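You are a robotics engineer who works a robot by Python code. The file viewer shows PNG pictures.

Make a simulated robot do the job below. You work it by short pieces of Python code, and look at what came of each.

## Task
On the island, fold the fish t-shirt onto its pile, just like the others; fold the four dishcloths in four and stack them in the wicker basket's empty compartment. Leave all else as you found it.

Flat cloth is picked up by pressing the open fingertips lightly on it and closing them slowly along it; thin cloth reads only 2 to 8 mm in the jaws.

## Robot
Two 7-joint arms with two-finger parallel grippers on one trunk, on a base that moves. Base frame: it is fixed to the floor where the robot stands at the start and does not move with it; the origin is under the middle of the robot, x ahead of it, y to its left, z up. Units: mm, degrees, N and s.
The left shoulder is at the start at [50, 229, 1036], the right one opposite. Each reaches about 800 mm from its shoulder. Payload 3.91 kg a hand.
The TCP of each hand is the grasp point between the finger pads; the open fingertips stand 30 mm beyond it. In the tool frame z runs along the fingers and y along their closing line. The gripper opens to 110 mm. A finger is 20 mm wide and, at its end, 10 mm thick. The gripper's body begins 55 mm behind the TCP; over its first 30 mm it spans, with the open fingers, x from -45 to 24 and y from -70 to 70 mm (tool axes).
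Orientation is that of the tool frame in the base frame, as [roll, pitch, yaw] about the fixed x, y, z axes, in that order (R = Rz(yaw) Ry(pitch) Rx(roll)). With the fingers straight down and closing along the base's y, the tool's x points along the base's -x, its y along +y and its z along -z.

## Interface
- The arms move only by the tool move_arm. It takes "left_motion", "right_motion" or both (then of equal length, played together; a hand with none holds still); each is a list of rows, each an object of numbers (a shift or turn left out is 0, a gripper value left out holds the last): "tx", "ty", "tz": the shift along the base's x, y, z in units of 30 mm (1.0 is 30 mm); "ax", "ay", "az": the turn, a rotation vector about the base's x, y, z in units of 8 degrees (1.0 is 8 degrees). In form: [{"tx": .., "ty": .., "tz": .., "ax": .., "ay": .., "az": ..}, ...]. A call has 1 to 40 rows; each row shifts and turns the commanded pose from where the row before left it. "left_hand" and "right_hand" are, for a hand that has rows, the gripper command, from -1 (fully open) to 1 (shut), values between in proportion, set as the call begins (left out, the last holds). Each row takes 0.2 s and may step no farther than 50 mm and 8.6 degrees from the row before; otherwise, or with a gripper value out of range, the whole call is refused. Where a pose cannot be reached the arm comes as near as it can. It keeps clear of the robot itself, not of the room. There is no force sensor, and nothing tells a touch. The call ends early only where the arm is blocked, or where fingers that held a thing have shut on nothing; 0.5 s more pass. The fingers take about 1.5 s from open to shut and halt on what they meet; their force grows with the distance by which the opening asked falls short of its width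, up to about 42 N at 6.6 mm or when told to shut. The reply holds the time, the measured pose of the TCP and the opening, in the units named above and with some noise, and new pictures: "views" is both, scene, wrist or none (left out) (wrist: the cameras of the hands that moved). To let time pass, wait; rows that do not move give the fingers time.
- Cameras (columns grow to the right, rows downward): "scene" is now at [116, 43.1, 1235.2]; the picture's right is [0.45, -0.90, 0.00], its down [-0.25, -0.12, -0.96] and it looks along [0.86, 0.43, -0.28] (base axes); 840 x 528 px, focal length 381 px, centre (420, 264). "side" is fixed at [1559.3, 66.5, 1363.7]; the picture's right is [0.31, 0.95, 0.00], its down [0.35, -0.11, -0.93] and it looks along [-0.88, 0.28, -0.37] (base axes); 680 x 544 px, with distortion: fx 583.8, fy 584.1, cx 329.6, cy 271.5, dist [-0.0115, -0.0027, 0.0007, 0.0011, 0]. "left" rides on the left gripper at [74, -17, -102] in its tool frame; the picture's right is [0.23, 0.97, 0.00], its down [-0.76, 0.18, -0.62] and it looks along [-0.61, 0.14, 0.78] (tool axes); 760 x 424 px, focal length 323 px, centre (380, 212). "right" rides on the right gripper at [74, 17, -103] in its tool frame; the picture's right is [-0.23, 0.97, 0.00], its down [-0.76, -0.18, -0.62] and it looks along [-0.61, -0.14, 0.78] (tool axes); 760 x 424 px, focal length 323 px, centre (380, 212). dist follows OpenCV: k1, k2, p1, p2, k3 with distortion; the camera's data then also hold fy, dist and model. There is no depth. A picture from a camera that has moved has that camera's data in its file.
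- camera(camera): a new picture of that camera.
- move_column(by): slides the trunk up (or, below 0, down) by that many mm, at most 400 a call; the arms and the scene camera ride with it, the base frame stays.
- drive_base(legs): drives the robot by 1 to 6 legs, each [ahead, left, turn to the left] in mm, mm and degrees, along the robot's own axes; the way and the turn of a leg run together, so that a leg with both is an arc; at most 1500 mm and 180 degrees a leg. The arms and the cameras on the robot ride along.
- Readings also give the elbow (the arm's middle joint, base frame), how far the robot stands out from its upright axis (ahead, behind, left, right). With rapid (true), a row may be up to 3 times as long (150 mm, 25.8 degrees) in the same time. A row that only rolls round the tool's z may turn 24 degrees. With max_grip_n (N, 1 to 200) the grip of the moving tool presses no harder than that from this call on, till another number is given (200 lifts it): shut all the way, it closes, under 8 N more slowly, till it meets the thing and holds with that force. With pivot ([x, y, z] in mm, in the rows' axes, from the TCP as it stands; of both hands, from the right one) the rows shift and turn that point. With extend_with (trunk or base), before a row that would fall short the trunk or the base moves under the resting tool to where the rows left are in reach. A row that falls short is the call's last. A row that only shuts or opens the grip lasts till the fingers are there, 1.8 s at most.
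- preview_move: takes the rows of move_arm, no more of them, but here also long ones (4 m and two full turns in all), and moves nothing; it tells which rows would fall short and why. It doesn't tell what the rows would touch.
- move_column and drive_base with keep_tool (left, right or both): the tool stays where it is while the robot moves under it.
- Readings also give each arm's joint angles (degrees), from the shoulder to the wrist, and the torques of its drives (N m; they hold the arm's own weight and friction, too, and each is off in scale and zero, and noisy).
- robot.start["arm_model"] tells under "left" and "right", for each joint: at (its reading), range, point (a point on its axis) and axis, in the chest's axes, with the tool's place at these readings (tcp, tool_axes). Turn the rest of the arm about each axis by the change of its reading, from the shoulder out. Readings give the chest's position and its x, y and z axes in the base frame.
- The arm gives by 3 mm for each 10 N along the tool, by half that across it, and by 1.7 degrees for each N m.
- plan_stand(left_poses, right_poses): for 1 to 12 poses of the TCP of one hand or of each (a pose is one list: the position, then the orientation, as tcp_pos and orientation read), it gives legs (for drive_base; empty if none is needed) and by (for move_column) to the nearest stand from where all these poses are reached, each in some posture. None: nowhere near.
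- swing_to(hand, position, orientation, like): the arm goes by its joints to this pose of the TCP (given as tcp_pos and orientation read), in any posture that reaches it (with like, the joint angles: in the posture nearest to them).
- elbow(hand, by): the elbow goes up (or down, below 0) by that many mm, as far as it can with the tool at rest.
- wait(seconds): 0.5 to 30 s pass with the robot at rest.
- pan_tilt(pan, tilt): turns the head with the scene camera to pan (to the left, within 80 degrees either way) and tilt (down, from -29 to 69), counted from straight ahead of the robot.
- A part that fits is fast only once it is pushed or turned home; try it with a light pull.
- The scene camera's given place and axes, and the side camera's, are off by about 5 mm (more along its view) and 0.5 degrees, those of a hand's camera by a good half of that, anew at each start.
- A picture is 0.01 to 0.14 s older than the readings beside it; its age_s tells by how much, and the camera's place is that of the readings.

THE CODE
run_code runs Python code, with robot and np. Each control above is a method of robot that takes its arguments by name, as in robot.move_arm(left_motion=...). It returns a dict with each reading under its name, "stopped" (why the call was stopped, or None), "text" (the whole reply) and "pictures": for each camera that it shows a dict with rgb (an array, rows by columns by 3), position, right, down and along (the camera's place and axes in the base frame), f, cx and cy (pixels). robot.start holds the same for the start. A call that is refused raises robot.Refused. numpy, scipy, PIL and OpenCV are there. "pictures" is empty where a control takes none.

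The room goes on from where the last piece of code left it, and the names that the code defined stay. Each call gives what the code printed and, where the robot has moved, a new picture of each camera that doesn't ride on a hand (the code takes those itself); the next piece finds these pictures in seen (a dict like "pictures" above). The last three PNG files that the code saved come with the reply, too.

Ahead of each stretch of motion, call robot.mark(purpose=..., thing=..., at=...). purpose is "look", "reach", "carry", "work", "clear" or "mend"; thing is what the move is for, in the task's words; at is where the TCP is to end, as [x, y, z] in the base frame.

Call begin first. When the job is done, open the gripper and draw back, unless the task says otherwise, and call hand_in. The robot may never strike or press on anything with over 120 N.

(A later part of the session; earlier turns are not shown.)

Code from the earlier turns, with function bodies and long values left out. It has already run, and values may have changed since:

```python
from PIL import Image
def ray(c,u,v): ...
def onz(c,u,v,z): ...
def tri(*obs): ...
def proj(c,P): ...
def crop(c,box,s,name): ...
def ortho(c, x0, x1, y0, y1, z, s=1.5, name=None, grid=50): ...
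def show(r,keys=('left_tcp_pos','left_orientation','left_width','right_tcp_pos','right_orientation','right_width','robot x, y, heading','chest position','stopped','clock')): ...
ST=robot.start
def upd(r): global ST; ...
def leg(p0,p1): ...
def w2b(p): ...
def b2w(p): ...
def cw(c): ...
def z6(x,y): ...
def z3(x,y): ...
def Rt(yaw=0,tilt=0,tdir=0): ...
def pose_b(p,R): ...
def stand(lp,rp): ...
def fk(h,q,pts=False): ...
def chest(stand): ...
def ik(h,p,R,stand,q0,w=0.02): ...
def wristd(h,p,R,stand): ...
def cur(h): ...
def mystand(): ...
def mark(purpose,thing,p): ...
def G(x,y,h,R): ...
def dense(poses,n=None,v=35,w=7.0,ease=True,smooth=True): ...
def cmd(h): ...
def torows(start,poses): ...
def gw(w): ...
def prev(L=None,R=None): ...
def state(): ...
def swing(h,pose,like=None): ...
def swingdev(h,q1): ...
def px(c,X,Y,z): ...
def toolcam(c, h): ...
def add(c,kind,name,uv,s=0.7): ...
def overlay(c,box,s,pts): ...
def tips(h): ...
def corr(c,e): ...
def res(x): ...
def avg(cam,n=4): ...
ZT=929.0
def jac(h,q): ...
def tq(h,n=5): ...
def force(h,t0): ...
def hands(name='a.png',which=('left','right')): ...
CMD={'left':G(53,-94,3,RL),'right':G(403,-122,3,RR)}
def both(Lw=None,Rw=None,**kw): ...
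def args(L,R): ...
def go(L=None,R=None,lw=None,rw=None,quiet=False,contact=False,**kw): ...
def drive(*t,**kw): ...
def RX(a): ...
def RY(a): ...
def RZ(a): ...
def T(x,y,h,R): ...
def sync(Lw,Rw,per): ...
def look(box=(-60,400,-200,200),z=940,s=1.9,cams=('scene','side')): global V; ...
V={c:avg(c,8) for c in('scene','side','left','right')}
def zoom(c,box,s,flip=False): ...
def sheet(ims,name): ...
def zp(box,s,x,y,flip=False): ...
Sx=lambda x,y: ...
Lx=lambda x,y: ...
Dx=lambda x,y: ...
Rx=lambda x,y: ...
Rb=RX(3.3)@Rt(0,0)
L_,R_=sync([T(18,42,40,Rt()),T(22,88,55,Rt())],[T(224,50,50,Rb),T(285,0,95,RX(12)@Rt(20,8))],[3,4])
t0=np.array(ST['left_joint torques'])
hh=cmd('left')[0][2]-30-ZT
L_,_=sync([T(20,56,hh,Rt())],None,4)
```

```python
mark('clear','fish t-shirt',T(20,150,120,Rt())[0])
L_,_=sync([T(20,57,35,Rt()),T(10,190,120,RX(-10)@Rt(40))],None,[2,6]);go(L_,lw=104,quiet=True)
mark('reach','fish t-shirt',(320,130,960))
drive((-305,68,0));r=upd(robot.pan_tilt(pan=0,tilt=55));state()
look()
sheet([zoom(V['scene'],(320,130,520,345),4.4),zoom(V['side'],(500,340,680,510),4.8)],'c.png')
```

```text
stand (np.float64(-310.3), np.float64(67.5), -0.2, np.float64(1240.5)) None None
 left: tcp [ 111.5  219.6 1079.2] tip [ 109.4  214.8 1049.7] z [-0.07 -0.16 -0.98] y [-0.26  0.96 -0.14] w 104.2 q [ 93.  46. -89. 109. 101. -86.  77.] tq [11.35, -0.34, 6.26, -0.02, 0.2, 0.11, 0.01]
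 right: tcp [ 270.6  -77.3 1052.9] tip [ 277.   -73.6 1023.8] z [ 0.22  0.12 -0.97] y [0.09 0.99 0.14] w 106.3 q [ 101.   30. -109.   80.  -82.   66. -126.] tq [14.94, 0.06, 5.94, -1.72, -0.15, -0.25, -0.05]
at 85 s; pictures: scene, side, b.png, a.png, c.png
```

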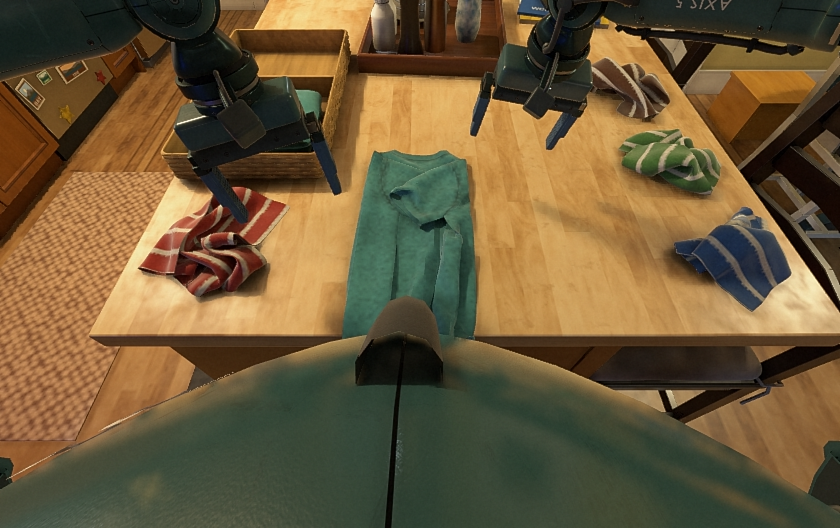

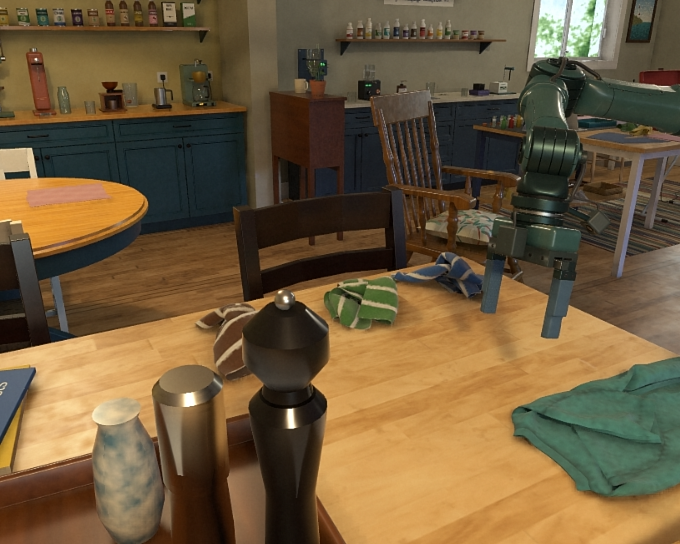

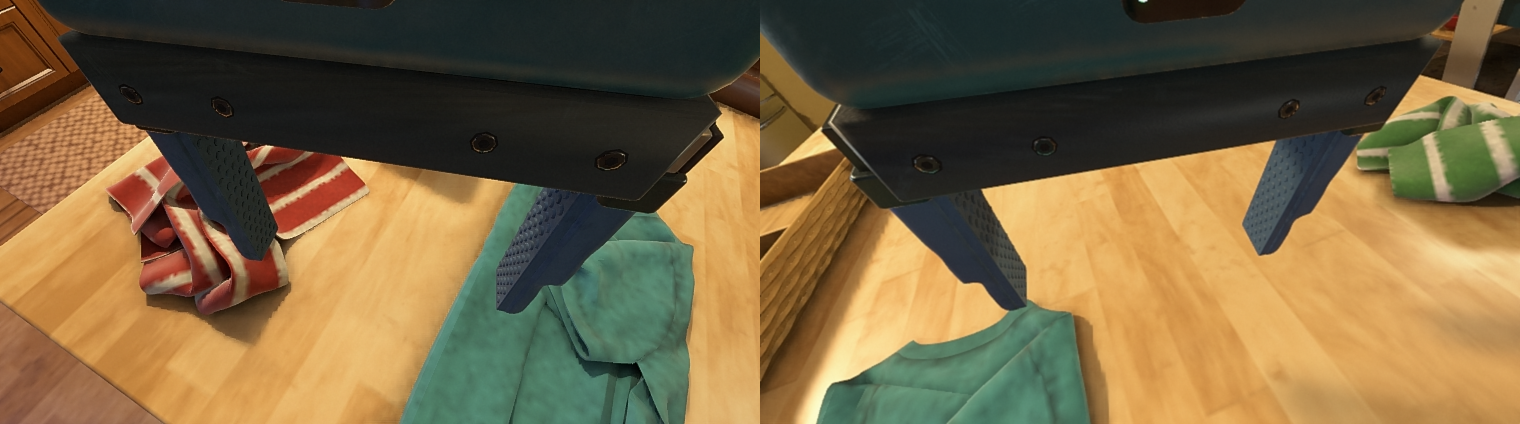

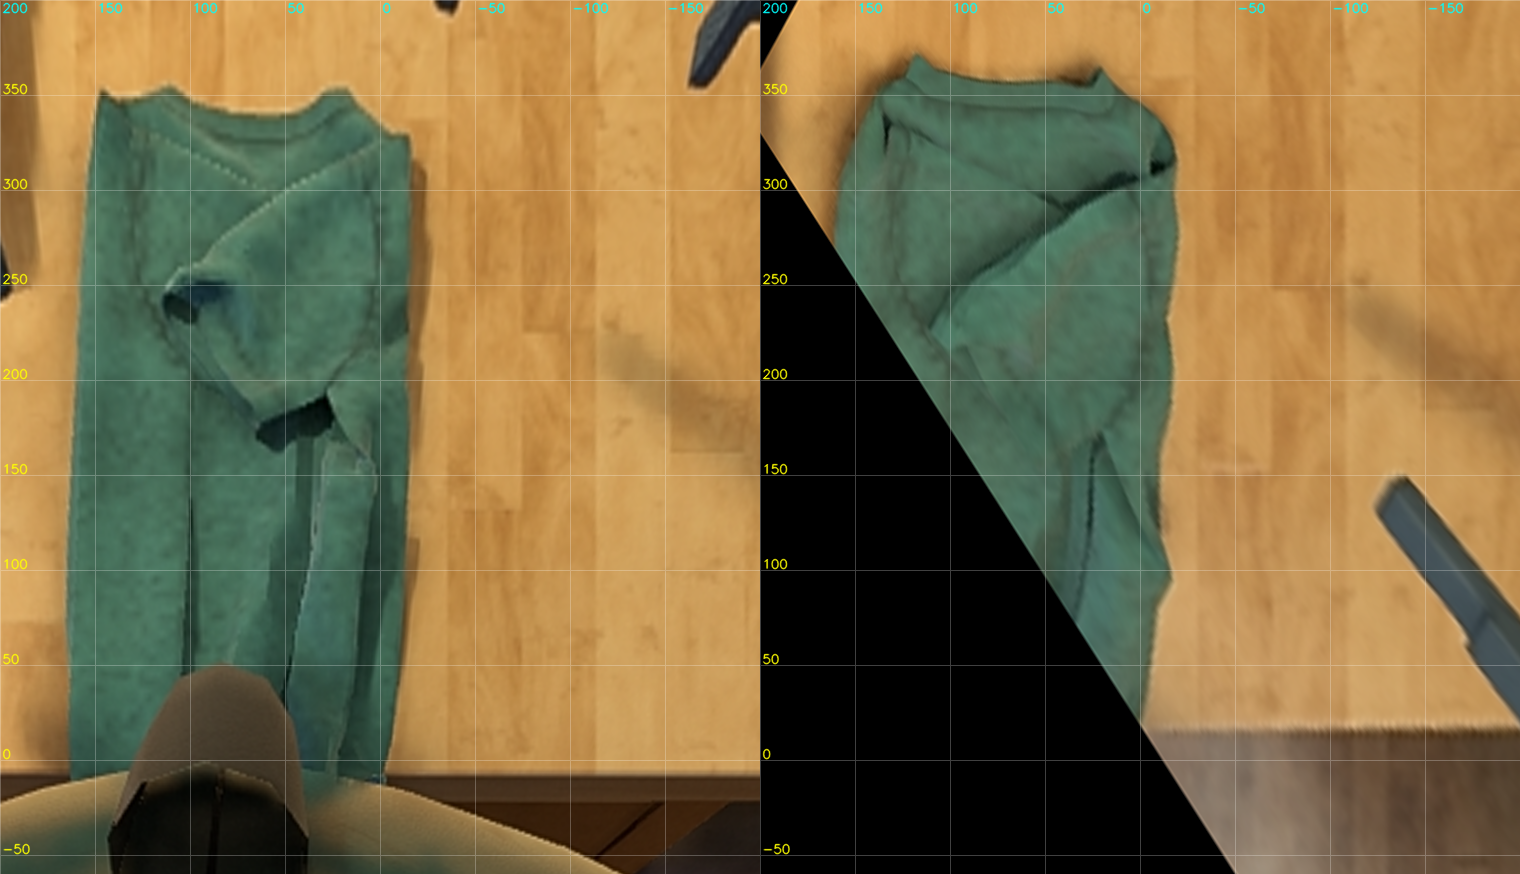

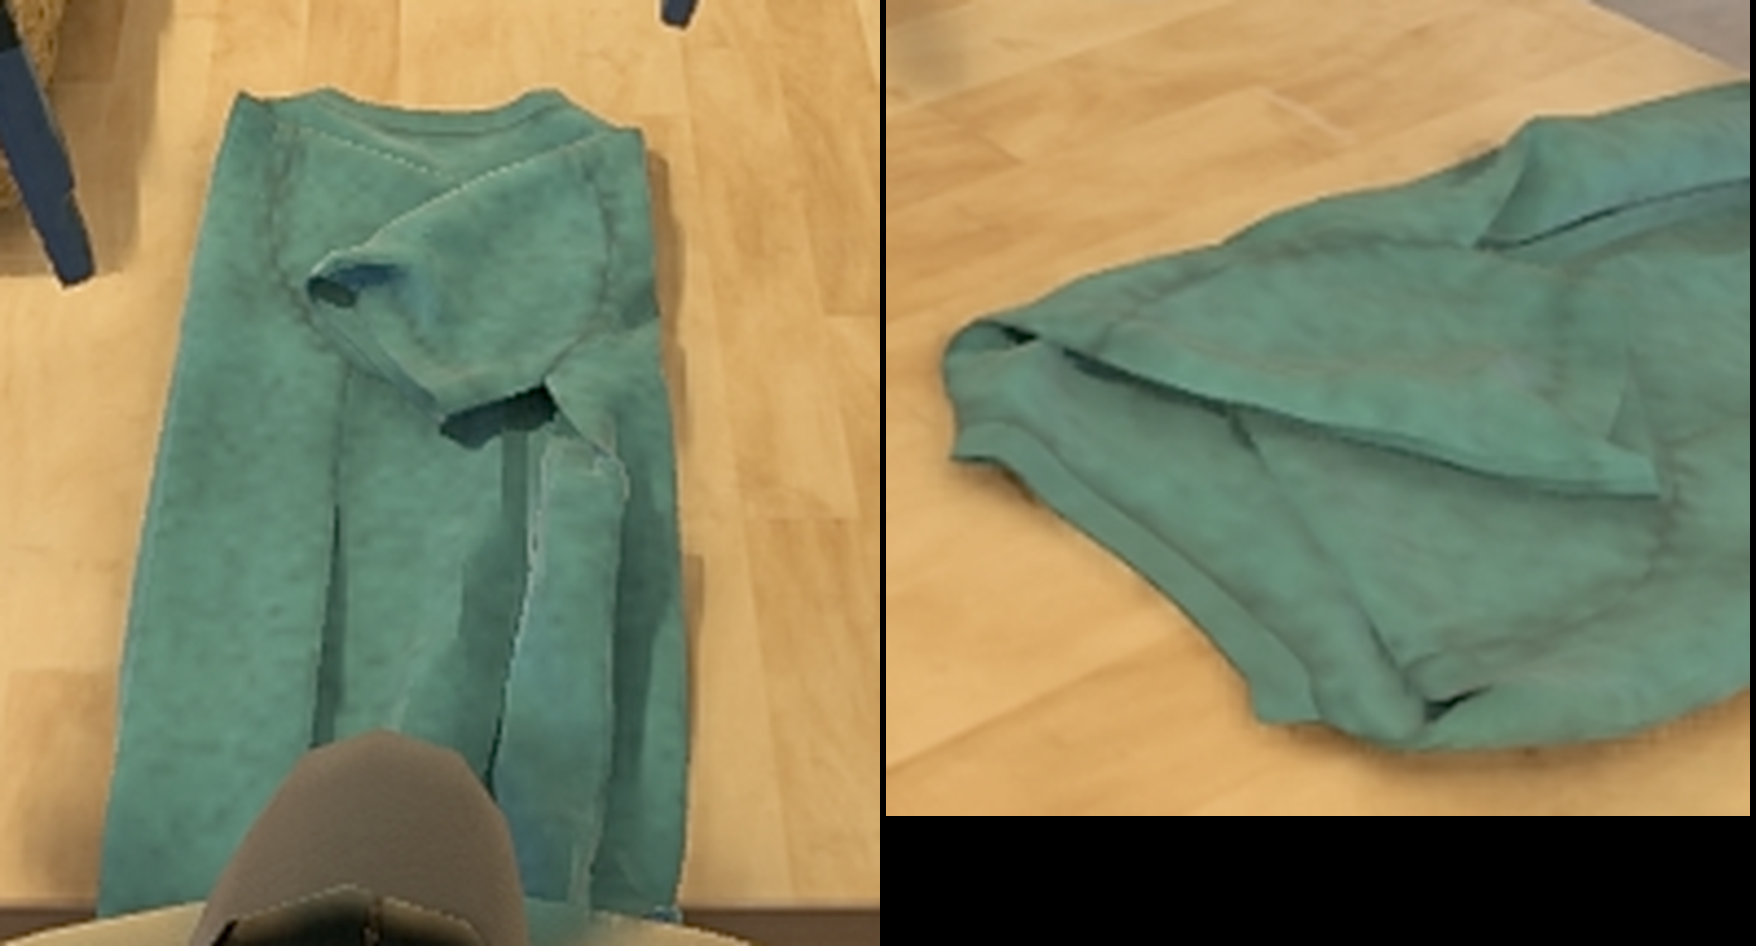

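```python
RLh=RX(-20)@Rt(0,22);RRh=RX(20)@Rt(0,22)
mark('reach','fish t-shirt',T(-5,150,10,RLh)[0])
L_,R_=both([T(-3,165,60,RLh)],[T(-3,-22,60,RRh)]);prev(L_,R_)
go(L_,R_,lw=36,rw=36);look()
Image.fromarray(np.hstack([ortho(V[c],-60,120,-50,200,942,3.2,None,20) for c in('left','right')])).save('c.png')
```

```text
PREVIEW left hand would fall short: row 8, 9, 10 (row 8: joint 4 at its end (1 is at the shoulder); short by 7.0 mm and 1.0 degrees; the last pose is in reach with the trunk moved by -200.0 mm; with extend_with the robot looks for a place from which the rows are in reach)
right hand would fall short: row 9, 10 (row 9: joint 4 at its end (1 is at the shoulder); short by 20.0 mm and 1.0 degrees; the last pose is in reach with the trunk moved by -200.0 mm; with extend_with the robot looks for a place from which the rows are in reach)
!! None {'left hand out of reach, approached as far as the arm can': 'row 8 (row 8: joint 4 at its end (1 is at the shoulder); short by 7.0 mm and 1.0 degrees)'}
   left off by [25.5  8.5 12.6]
   right off by [44.  -6.5  6.5]
t 86.6 stand [-3.1020e+02  6.8200e+01 -2.0000e-01  1.2406e+03]
 left: tcp [  11.3  183.  1027.7] tip [  20.   174.5 1000.3] z [ 0.29 -0.28 -0.91] y [-0.06  0.95 -0.31] w 47.7 q [ 84.  54. -94. 144.  62. -71.  99.] tq [7.58, -0.09, 5.13, 1.57, -0.33, 0.12, 0.06]
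 right: tcp [  29.8  -38.  1021.6] tip [ 40.5 -29.4 995. ] z [ 0.36  0.29 -0.89] y [0.01 0.95 0.31] w 52.3 q [ 101.   49. -115.  142. -124.   60.  -73.] tq [8.71, -0.37, 4.97, 0.52, -0.45, -0.15, -0.02]
at 87 s; pictures: scene, side, b.png, a.png, c.png
```

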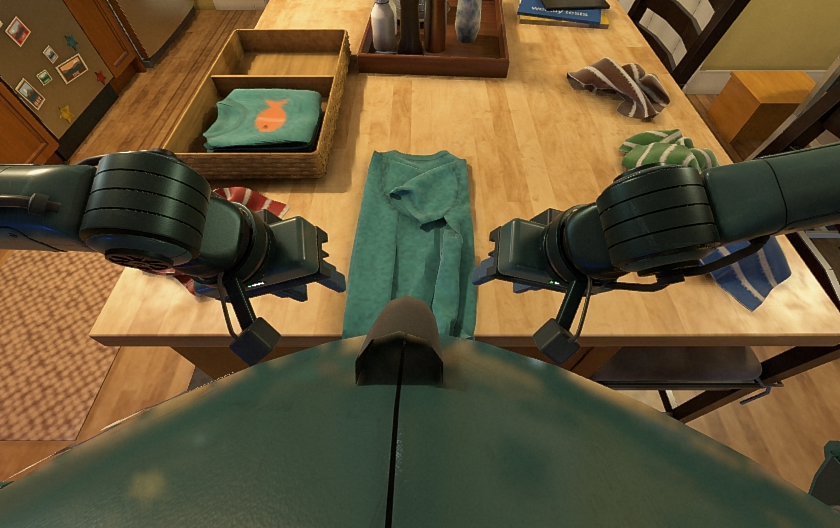

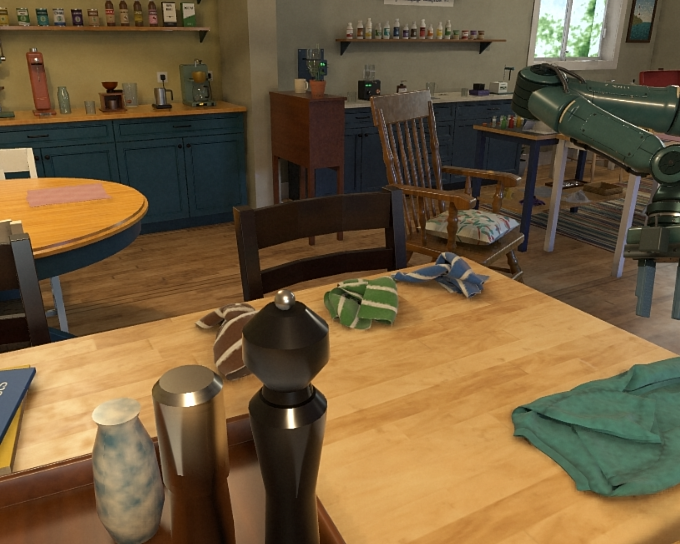

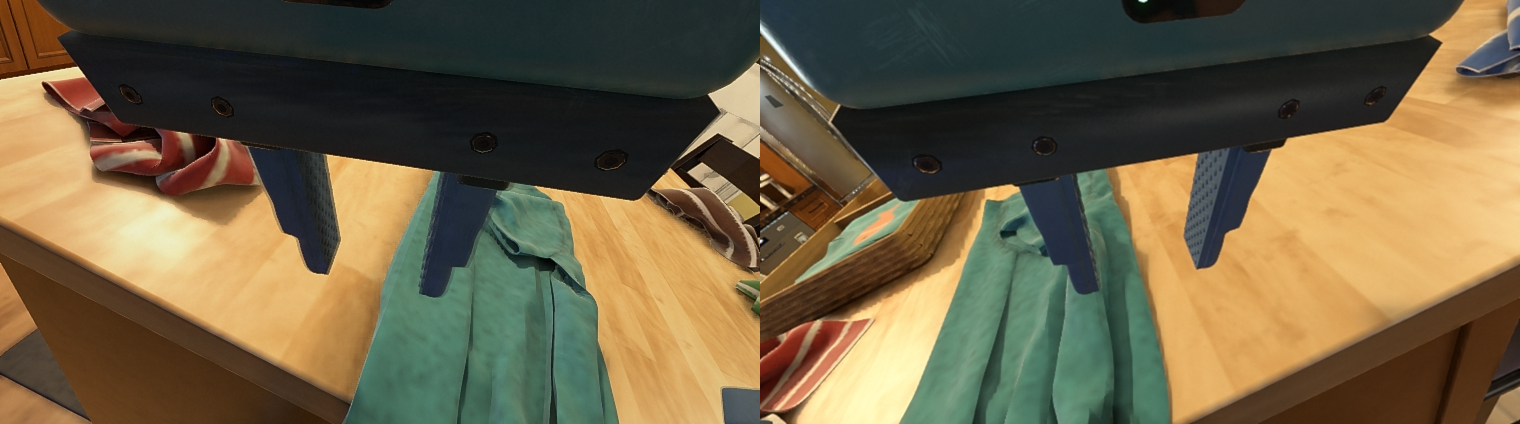

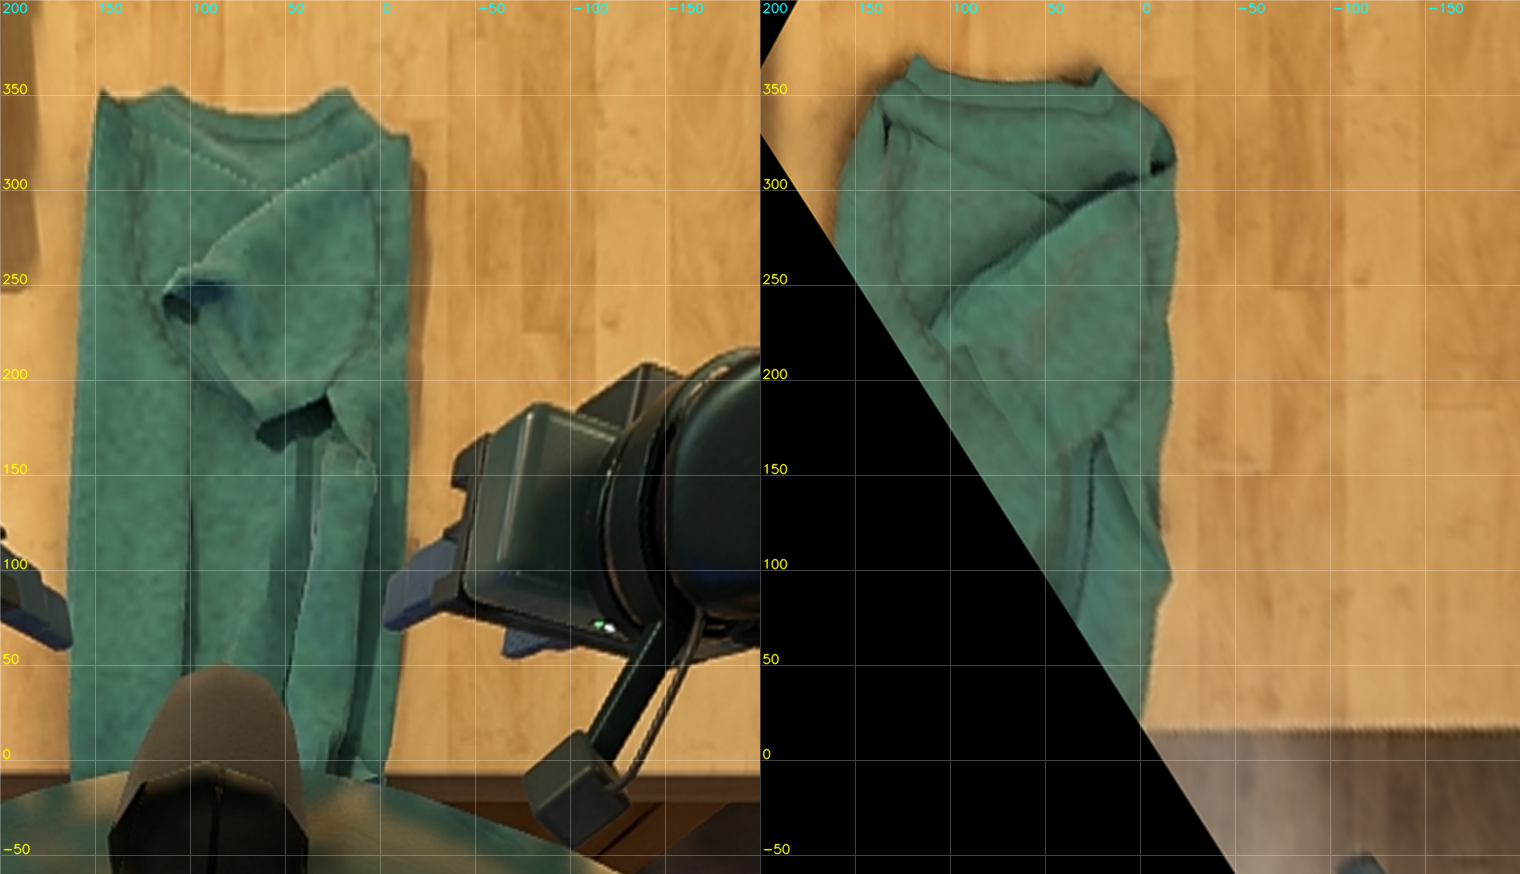

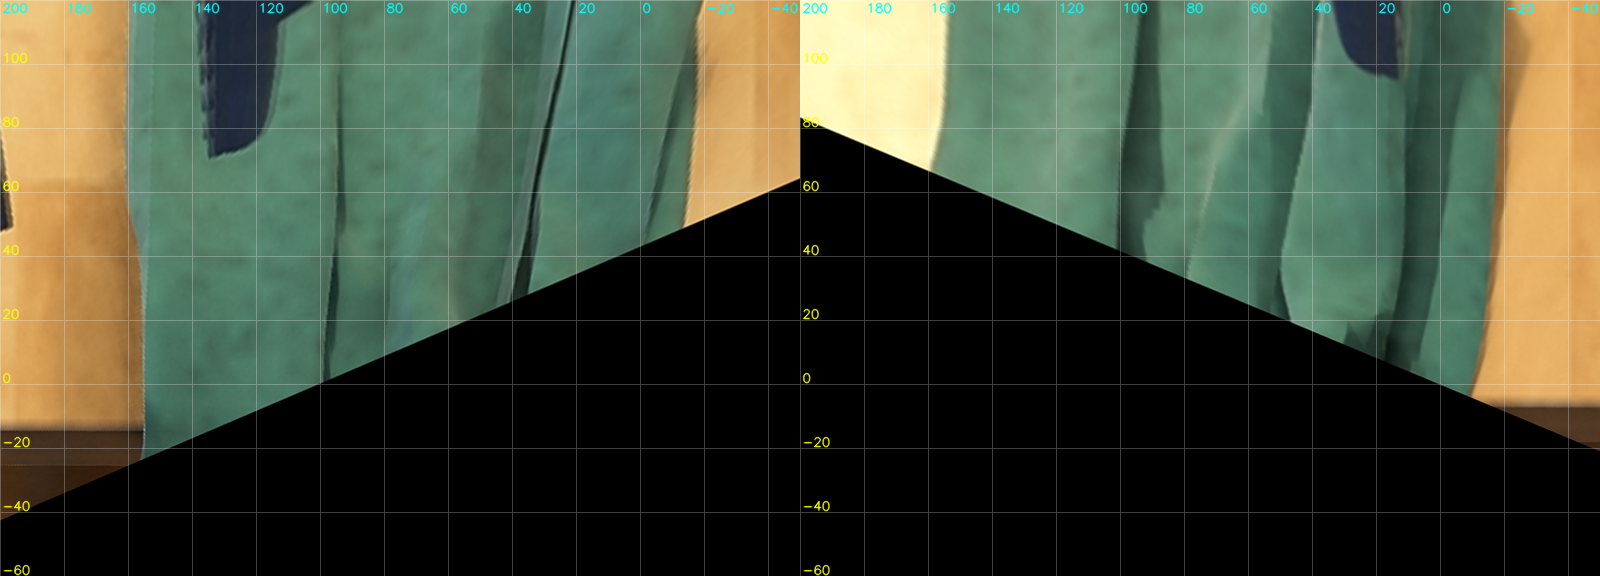

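```python
_go2=go
def go(L=None,R=None,lw=None,rw=None,force_=False,**kw):
    if (L and len(L)>1) or (R and len(R)>1):
        t=robot.preview_move(**args(L,R))['text']
        if 'every row is in reach' not in t and not force_: raise RuntimeError('preview: '+t)
    return _go2(L,R,lw,rw,**kw)
def RE(side,t,splay=15):
    """jaws closing in the X-Z plane, camera outward, fingers leaning t toward +X, wrists splayed outward"""
    s=1 if side=='left' else -1
    return RY(-t)@RX(-s*splay)@Rt(-s*90)
def swingchk(h,q0,q1,st):
    c,C=chest(st);out=[]
    for t in np.linspace(0,1,11):
        p,R,P=fk(h,np.array(q0)+(np.array(q1)-np.array(q0))*t,True);p=C@p+c;R=C@R
        out.append(np.r_[p+30*R[:,2],(p+R@np.array([100,0,-110]))])
    return np.array(out).round()
st=(-420,68,0,1240)
qL=np.array(ST['left_joint angles']);qR=np.array(ST['right_joint angles'])
for nm,x,h_,t,s in [('pre',-50,15,65,st),('grip',-10,4,65,st),('up',60,130,30,st),('up',170,130,25,(-310,68,0,1240)),('end',325,35,-5,(-310,68,0,1240)),('fold',170,15,15,(-310,68,0,1240))]:
    a=ik('left',*T(x,135,h_,RE('left',t)),s,qL);qL=a[0]
    b=ik('right',*T(x,5,h_,RE('right',t)),s,qR);qR=b[0]
    print(nm,'L',a,'\n    R(A)',b)
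    if nm=='pre':
        b=ik('right',*T(x,5,h_,RE('right',t)),s,qL);print('    R(B)',b);print(swingchk('right',ST['right_joint angles'],b[0],st))
```

```text
pre L (array([  86.,   15., -145.,  136.,  -12., -101.,   49.]), 0.0, array([ -70.,  369., 1205.])) 
    R(A) (array([  99.,   -5., -145.,  136., -162.,  102., -112.]), 35.2, array([ -64., -121., 1272.]))
    R(B) (array([  86.,   15., -144.,  136.,  -11., -101.,   48.]), 0.0, array([ -70., -231., 1202.]))
[[ -68.  -30.  994. -212.  -57. 1085.]
 [-136.   22.  980. -242.  -18. 1110.]
 [-192.   66.  991. -248.   14. 1145.]
 [-224.  104. 1016. -227.   36. 1174.]
 [-228.  134. 1042. -186.   46. 1184.]
 [-207.  154. 1057. -140.   42. 1169.]
 [-170.  160. 1054. -103.   22. 1133.]
 [-127.  148. 1032.  -86.  -10. 1086.]
 [ -89.  116.  999.  -91.  -50. 1042.]
 [ -62.   67.  966. -114.  -91. 1009.]
 [ -50.    5.  945. -149. -127.  992.]]
grip L (array([  89.,   17., -145.,  130.,  -11.,  -91.,   50.]), 0.0, array([ -71.,  379., 1218.])) 
    R(A) (array([ 101.,   -2., -145.,  129., -162.,   93., -116.]), 41.8, array([ -63., -139., 1281.]))
up L (array([ 107.,   38., -109.,  120.,   68.,  -58.,   -4.]), 0.0, array([-125.,  475., 1309.])) 
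    R(A) (array([ 134.,   22., -140.,  120., -105.,   30., -170.]), 0.1, array([-148., -263., 1432.]))
up L (array([ 107.,   38., -107.,  116.,   76.,  -58.,   -9.]), 0.0, array([ -13.,  472., 1310.])) 
    R(A) (array([ 138.,   16., -145.,  119.,  -99.,   23., -170.]), 11.7, array([ -45., -236., 1452.]))
end L (array([ 84.,  -6., -87.,   8., 101., -85., -77.]), 3.3, array([  45.,  246., 1207.])) 
    R(A) (array([ 111.,   10., -145.,   86.,  -98.,   18., -170.]), 132.5, array([  32., -206., 1336.]))
fold L (array([ 71.,  36., -83., 106.,  65., -70., -22.]), 0.0, array([ -12.,  464., 1155.])) 
    R(A) (array([ 118.,   15., -145.,  109., -104.,   23., -170.]), 15.9, array([  14., -231., 1368.]))
at 87 s; pictures: none, as the robot has not moved
```

```python
def RE(side,t,splay=15,yaw=None):
    s=1 if side=='left' else -1
    return RY(-t)@RX(-s*splay)@Rt(-s*90 if yaw is None else yaw)
qR=np.array(ST['right_joint angles'])
for nm,x,h_,t,s in [('pre',-45,20,55,st),('grip',-10,4,55,st),('grip',-10,4,65,st),('up',60,130,30,st),('up',170,130,25,(-310,68,0,1240)),('end',320,35,0,(-310,68,0,1240)),('fold',170,15,15,(-310,68,0,1240))]:
    b=ik('right',*T(x,5,h_,RE('right',t,18,-90)),s,qR);qR=b[0]
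    print(nm,b)
```

```text
pre (array([ 108.,    0., -145.,  139., -162.,   84.,   67.]), 30.7, array([ -70., -151., 1319.]))
grip (array([ 107.,    4., -145.,  132., -162.,   77.,   62.]), 36.6, array([ -68., -172., 1314.]))
grip (array([ 102.,   -2., -145.,  130., -162.,   91.,   64.]), 50.6, array([ -64., -139., 1287.]))
up (array([ 120.,   35., -124.,  120., -109.,   43.,    1.]), 0.0, array([-134., -323., 1361.]))
up (array([ 119.,   34., -122.,  116.,  -98.,   44.,   -8.]), 0.0, array([ -23., -322., 1361.]))
end (array([  87.,    8., -100.,   36.,  -67.,   73.,  -66.]), 0.1, array([  49., -185., 1218.]))
fold (array([  83.,   37.,  -99.,  106., -108.,   57.,  -19.]), 0.0, array([  -3., -332., 1206.]))
at 87 s; pictures: none, as the robot has not moved
```

```python
def spheres(h,q,st,w=40):
    c,C=chest(st);p,R,P=fk(h,q,True);p=C@p+c;R=C@R;P=[C@a+c for a in P]
    S=[(P[1]+(P[3]-P[1])*t,55) for t in np.linspace(0,1,5)]+[(P[3]+(P[5]-P[3])*t,45) for t in np.linspace(0.2,1,5)]
    s=-17 if h=='left' else 17
    for v,r in [((0,0,-135),45),((-10,-40,-78),35),((-10,40,-78),35),((-10,0,-78),35),((88,s*1.2,-118),32),((0,w/2+7,-30),12),((0,-w/2-7,-30),12),((0,w/2+5,20),11),((0,-w/2-5,20),11)]: S.append((p+R@np.array(v),r))
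    return S
def gap(A,B): return min(np.linalg.norm(a-b)-r-s for a,r in A for b,s in B)
def torso(st):
    c,C=chest(st);return [(c+C@np.array(v),r) for v,r in [((10,40,-30),130),((10,-40,-30),130),((0,0,-120),110),((0,0,-240),65),((30,0,170),110)]]
q0=np.array(ST['right_joint angles']);SL=spheres('left',ST['left_joint angles'],st)
for x,y,h_,t,sp in [(-50,5,15,65,15),(-40,-10,60,45,18),(-20,-30,80,35,18),(-20,-60,80,35,25),(0,-60,90,30,10),(-30,-80,60,45,20),(20,-80,90,40,10)]:
    for seed in ([100,35,-120,130,40,-60,10],):
        q=ik('right',*T(x,y,h_,RE('right',t,sp)),st,np.array(seed,float))
        P=swingchk('right',q0,q[0],st)
        SS=[spheres('right',q0+(q[0]-q0)*u,st)[7:] for u in np.linspace(0,1,11)]
        d=P[-1,:3]-P[0,:3];tt=np.clip((P[:,:3]-P[0,:3])@d/(d@d),0,1)
        print((x,y,h_,t,sp),q[:2],'dev',np.linalg.norm(P[:,:3]-P[0,:3]-tt[:,None]*d,axis=1).max().round(),'gapL',round(min(gap(S,SL) for S in SS)),'torso',round(min(gap(S,torso(st)) for S in SS)),'zmin',P[:,[2,5]].min())
```

```text
(-50, 5, 15, 65, 15) (array([  74.,   27., -133.,  136.,  -20.,  -96.,   32.]), 0.0) dev 232.0 gapL 4 torso 33 zmin 941.0
(-40, -10, 60, 45, 18) (array([  96.,   39., -124.,  142.,   17.,  -69.,   28.]), 11.1) dev 220.0 gapL 2 torso 37 zmin 987.0
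(-20, -30, 80, 35, 18) (array([ 103.,   49., -119.,  140.,   40.,  -58.,   13.]), 0.0) dev 207.0 gapL 24 torso 44 zmin 993.0
(-20, -60, 80, 35, 25) (array([ 104.,   62., -123.,  140.,   41.,  -44.,    1.]), 0.0) dev 174.0 gapL 49 torso 50 zmin 990.0
(0, -60, 90, 30, 10) (array([ 109.,   48., -118.,  135.,   57.,  -61.,    5.]), 0.0) dev 207.0 gapL 24 torso 49 zmin 994.0
(-30, -80, 60, 45, 20) (array([  99.,   62., -130.,  142.,   14.,  -48.,   13.]), 14.9) dev 161.0 gapL 54 torso 49 zmin 981.0
(20, -80, 90, 40, 10) (array([ 108.,   52., -123.,  137.,   39.,  -60.,    9.]), 0.0) dev 190.0 gapL 33 torso 50 zmin 993.0
at 87 s; pictures: none, as the robot has not moved
```

```python
mark('reach','fish t-shirt',T(-10,5,4,RE('right',62))[0])
drive((-420,68,0))
pose=T(-20,-60,80,RE('right',35,25));q=ik('right',*pose,mystand(),np.array([104,62,-123,140,41,-44,1.]))[0]
swing('right',pose,q);CMD.clear()
L_,R_=both([T(-35,138,30,RE('left',60))],[T(-35,10,30,RE('right',60))]);prev(L_,R_)
```

```text
stand (np.float64(-420.8), np.float64(70.3), -0.1, np.float64(1240.8)) None None
None 92.8
 left: tcp [ -99.5  186.6 1027.9] tip [ -90.6  178.1 1000.5] z [ 0.29 -0.28 -0.91] y [-0.06  0.95 -0.31] w 35.7 q [ 84.  54. -94. 144.  62. -71.  99.] tq [8.03, 0.28, 4.74, 1.15, -0.25, 0.24, 0.0]
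 right: tcp [ -36.4  -72.8 1031.5] tip [ -20.8  -60.2 1009.2] z [ 0.52  0.42 -0.74] y [-0.82 -0.   -0.58] w 36.3 q [ 105.   63. -124.  141.   40.  -44.    1.] tq [8.67, -1.83, 4.86, 0.83, -0.45, 0.22, -0.03]
PREVIEW every row is in reach
at 93 s; pictures: scene, side
```

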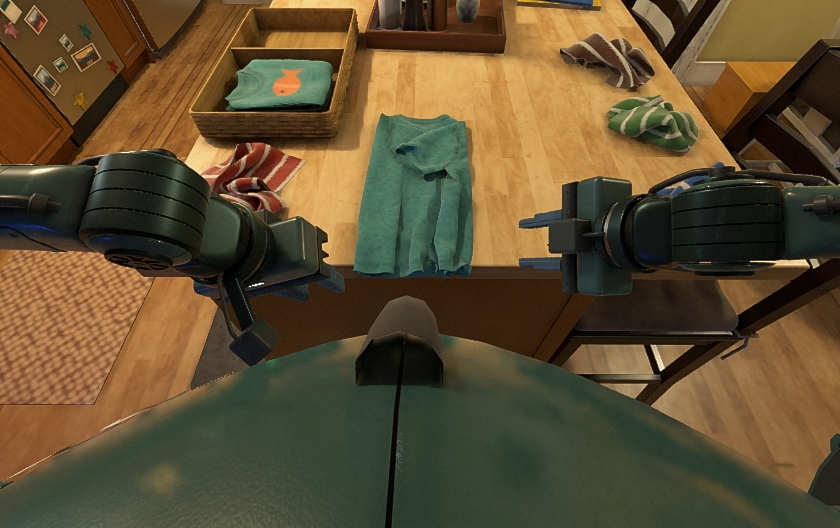

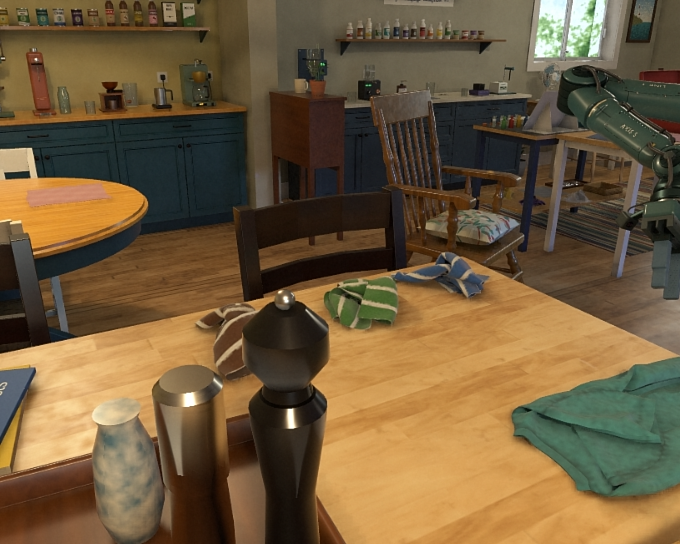

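```python
L_,R_=both([T(-48,138,22,RE('left',60))],[T(-44,12,22,RE('right',60))])
go(L_,R_,lw=62,rw=62)
V={c:avg(c,4) for c in('scene','left','right')}
def upright(c):
    # rotate a picture so that the room's up is up
    a=np.degrees(np.arctan2(c['right'][2],-c['down'][2]));k=int(round(a/90))%4
    return np.ascontiguousarray(np.rot90(c['rgb'],k))
sheet([upright(V['left']),upright(V['right'])],'a.png')
Image.fromarray(np.hstack([ortho(V[c],-60,80,-50,200,931,3.2,None,20) for c in('left','right')])).save('c.png')
```

```text
Traceback (most recent call last):
  File "code45", line 3, in <module>
    go(L_,R_,lw=62,rw=62)
    ~~^^^^^^^^^^^^^^^^^^^
  File "code41", line 6, in go
    if 'every row is in reach' not in t and not force_: raise RuntimeError('preview: '+t)
                                                        ^^^^^^^^^^^^^^^^^^^^^^^^^^^^^^^^^
RuntimeError: preview: left hand would fall short: row 3 (row 3: joint 4 at its end (1 is at the shoulder); short by 2.0 mm and 3.0 degrees; another posture of the arm reaches the last pose; with extend_with the robot looks for a place from which the rows are in reach)
at 93 s; pictures: scene, side
```

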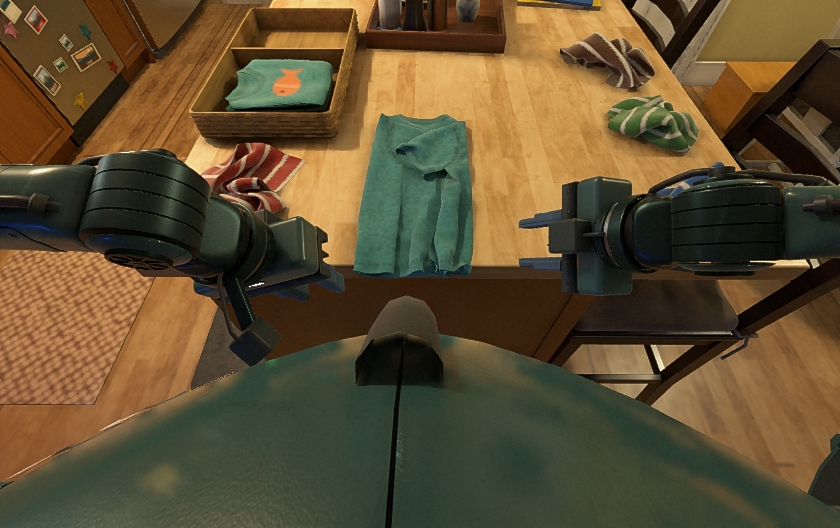

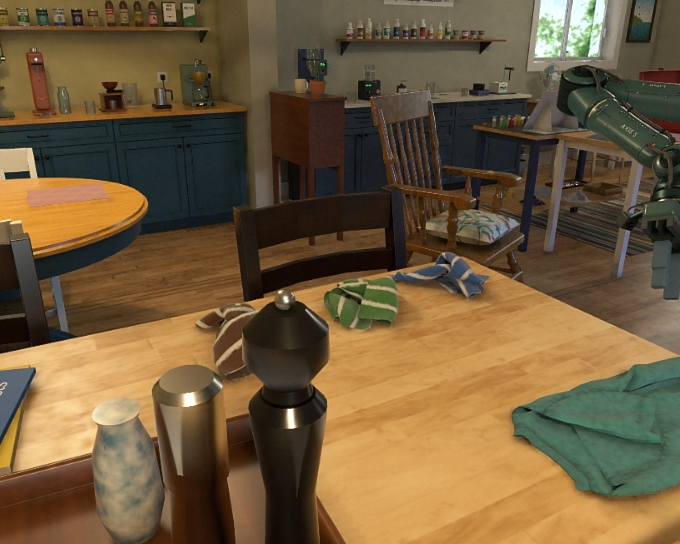

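```python
L_,R_=both([T(-55,150,50,RE('left',30,15,-45)),T(-48,138,22,RE('left',60))],[T(-44,12,22,RE('right',60))])
go(L_,R_,lw=62,rw=62)
V={c:avg(c,4) for c in('scene','left','right')}
def upright(c):
    a=np.degrees(np.arctan2(c['right'][2],-c['down'][2]));k=int(round(a/90))%4
    return np.ascontiguousarray(np.rot90(c['rgb'],k))
sheet([upright(V['left']),upright(V['right'])],'a.png')
Image.fromarray(np.hstack([ortho(V[c],-60,80,-50,200,931,3.2,None,20) for c in('left','right')])).save('c.png')
```

```text
t 96.9 stand [-4.2040e+02  7.0200e+01 -1.0000e-01  1.2408e+03]
 left: tcp [-72.7 146.1 965.5] tip [-47.5 138.3 951.1] z [ 0.84 -0.26 -0.48] y [0.5  0.   0.87] w 61.5 q [  78.   30. -130.  139.  -13.  -91.   32.] tq [8.44, -0.24, 3.69, 3.48, -0.81, -0.41, 0.04]
 right: tcp [-68.7   4.8 965.5] tip [-43.6  12.6 951. ] z [ 0.84  0.26 -0.48] y [-0.5  -0.   -0.87] w 62.4 q [  71.   33. -122.  138.  -14.  -91.   25.] tq [8.73, 0.75, 3.95, 3.13, -0.84, -0.25, -0.08]
at 97 s; pictures: scene, side, a.png, c.png
```

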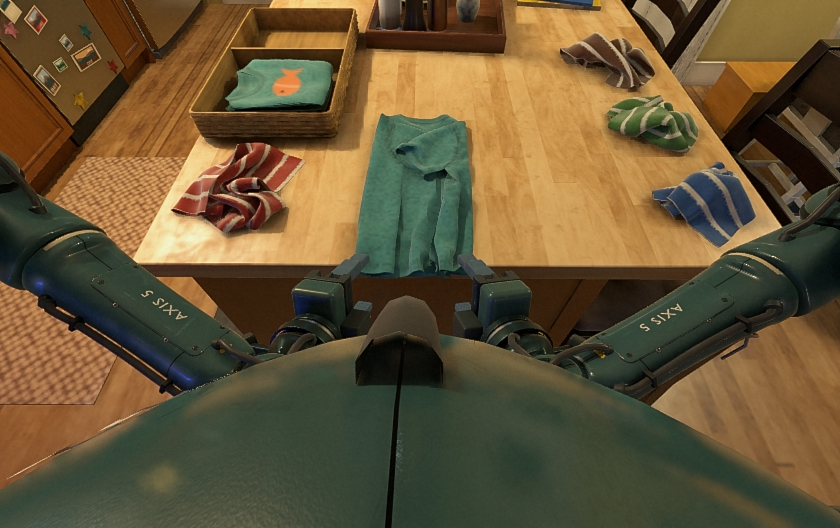

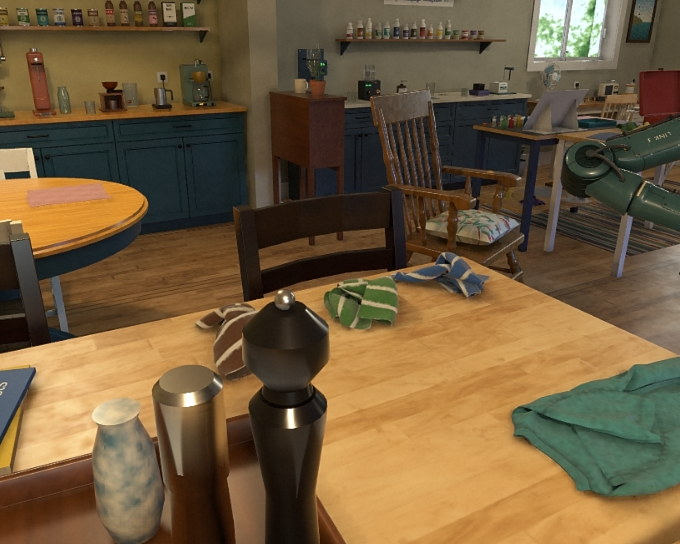

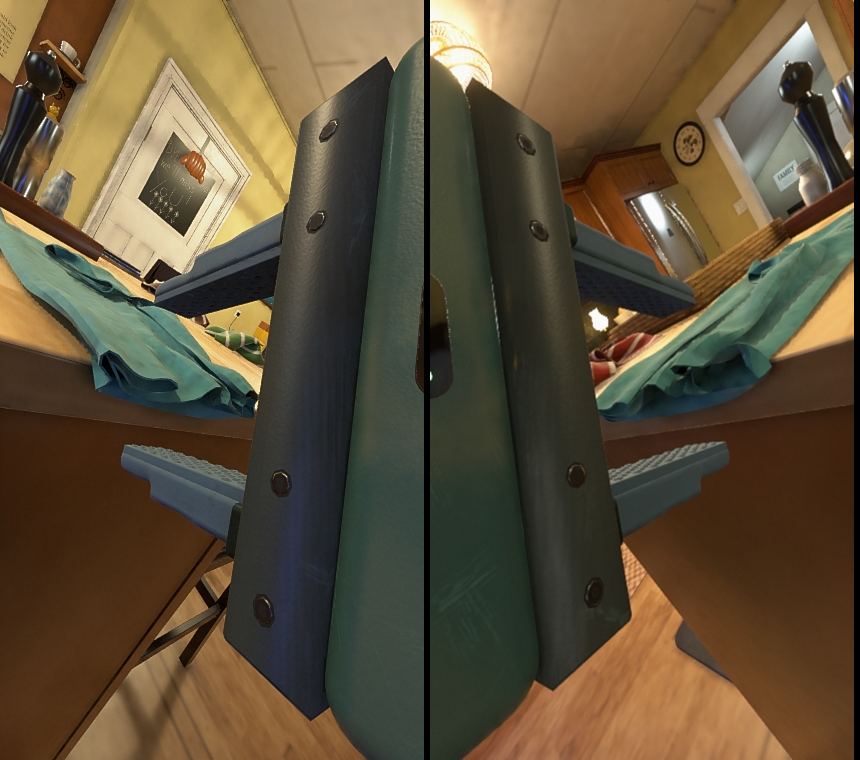

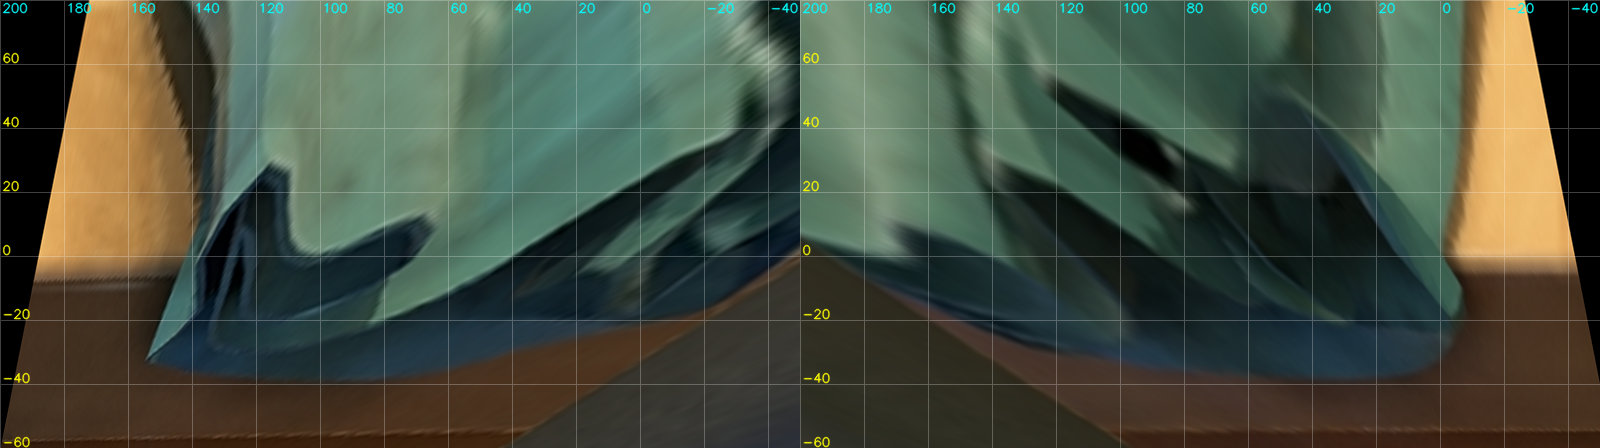

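```python
mark('reach','fish t-shirt',T(-10,134,3,RE('left',62))[0])
L_,R_=sync([T(-32,136,8,RE('left',62)),T(-10,134,3,RE('left',62))],[T(-29,13,8,RE('right',62)),T(-7,14,3,RE('right',62))],[2,3])
go(L_,R_,quiet=True)
mark('work','fish t-shirt',cmd('left')[0])
go(lw=0,rw=0)
def hv(name='b.png'):
    global V
    V={c:avg(c,3) for c in('scene','side','left','right')};sheet([upright(V['left']),upright(V['right'])],name)
hv()
```

```text
left off by [-0.3 -0.2  4.7]
   right off by [-0.1  0.3  2.2]
t 100.8 stand [-4.2160e+02  7.0100e+01 -1.0000e-01  1.2416e+03]
 left: tcp [-35.9 141.6 950.3] tip [-10.1 133.8 937.2] z [ 0.86 -0.26 -0.44] y [0.45 0.01 0.89] w 5.5 q [  74.   32. -126.  130.  -16.  -84.   30.] tq [5.98, -0.09, 1.54, 1.72, 0.58, 0.37, 0.12]
 right: tcp [-32.7   6.5 947.8] tip [ -7.   14.4 934.4] z [ 0.86  0.26 -0.45] y [-0.46  0.   -0.89] w 2.7 q [  71.   33. -122.  130.  -16.  -84.   26.] tq [7.03, 0.34, 2.37, 2.03, -0.03, 0.03, -0.01]
at 101 s; pictures: scene, side, b.png
```

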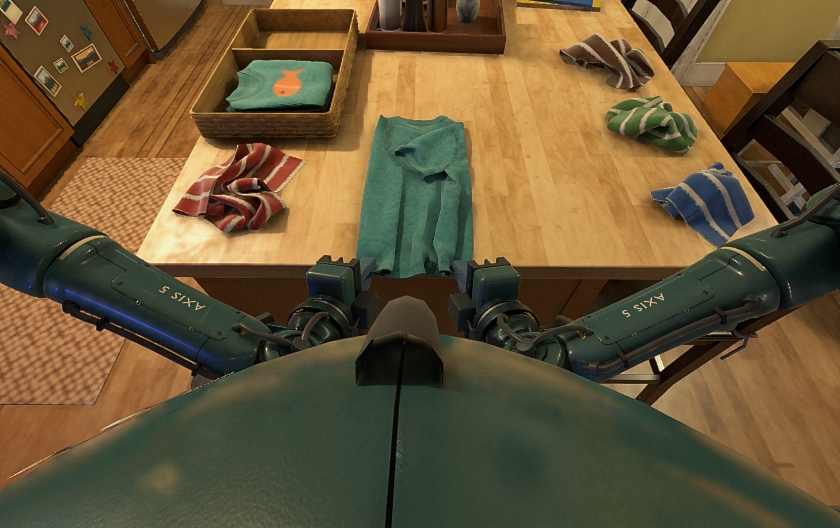

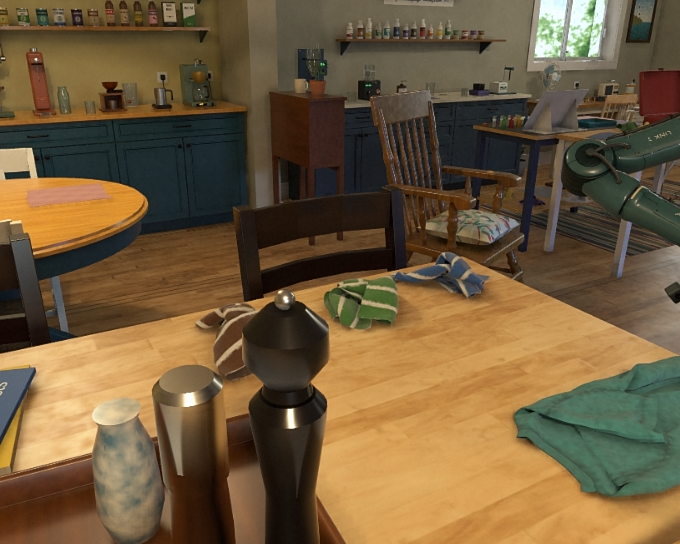

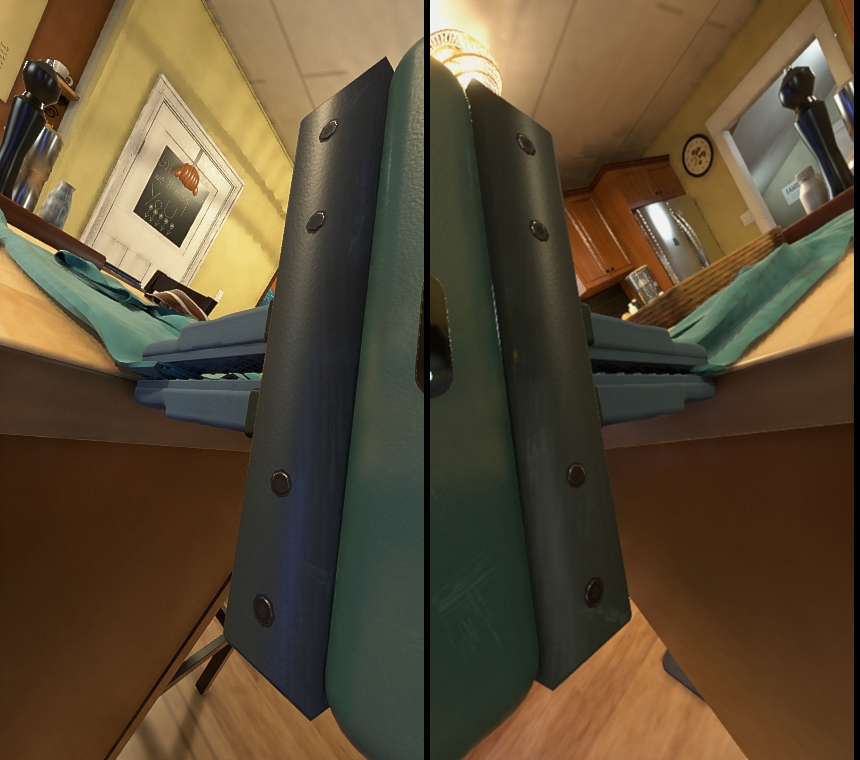

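```python
def pair(x,h,t,yl=134,yr=14,dx=3,sp=15): return T(x,yl,h,RE('left',t,sp)),T(x+dx,yr,h,RE('right',t,sp))
mark('work','fish t-shirt',(320,134,990))
W_=[pair(-12,22,60),pair(15,70,48),pair(52,120,36),pair(90,160,24)]
L_,R_=sync([a for a,b in W_],[b for a,b in W_],[2,3,3,3]);go(L_,R_);hv('a.png')
if min(ST['left_width'],ST['right_width'])>1:
    drive((-312,70,0));state();hv()
```

```text
t 103.5 stand [-4.2030e+02  7.0100e+01 -1.0000e-01  1.2417e+03]
 left: tcp [  79.2  141.2 1115.9] tip [  91.   133.2 1089.5] z [ 0.39 -0.27 -0.88] y [ 0.91 -0.    0.41] w 5.0 q [ 108.   35. -104.  107.   84.  -60.  -18.] tq [11.63, -0.17, 6.39, -0.79, -0.27, 0.38, 0.04]
 right: tcp [  82.1    6.6 1115.5] tip [  93.8   14.4 1089. ] z [ 0.39  0.26 -0.88] y [-0.91 -0.   -0.41] w 2.9 q [103.  35. -98. 107.  82. -65. -18.] tq [12.49, -0.39, 6.66, -1.35, -0.26, 0.17, -0.09]
stand (np.float64(-313.2), np.float64(71.8), 0.6, np.float64(1241.5)) None None
 left: tcp [ 185.5  145.1 1115.9] tip [ 197.4  137.2 1089.5] z [ 0.4  -0.26 -0.88] y [0.91 0.   0.41] w 5.0 q [ 108.   35. -104.  108.   84.  -60.  -18.] tq [12.33, 0.08, 6.47, -0.97, -0.29, 0.26, 0.09]
 right: tcp [ 189.    10.4 1115.2] tip [ 200.7   18.2 1088.7] z [ 0.39  0.26 -0.88] y [-0.91 -0.01 -0.41] w 2.9 q [103.  35. -98. 107.  82. -65. -18.] tq [12.84, 0.38, 6.31, -1.27, -0.43, 0.19, 0.01]
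at 105 s; pictures: scene, side, a.png, b.png
```

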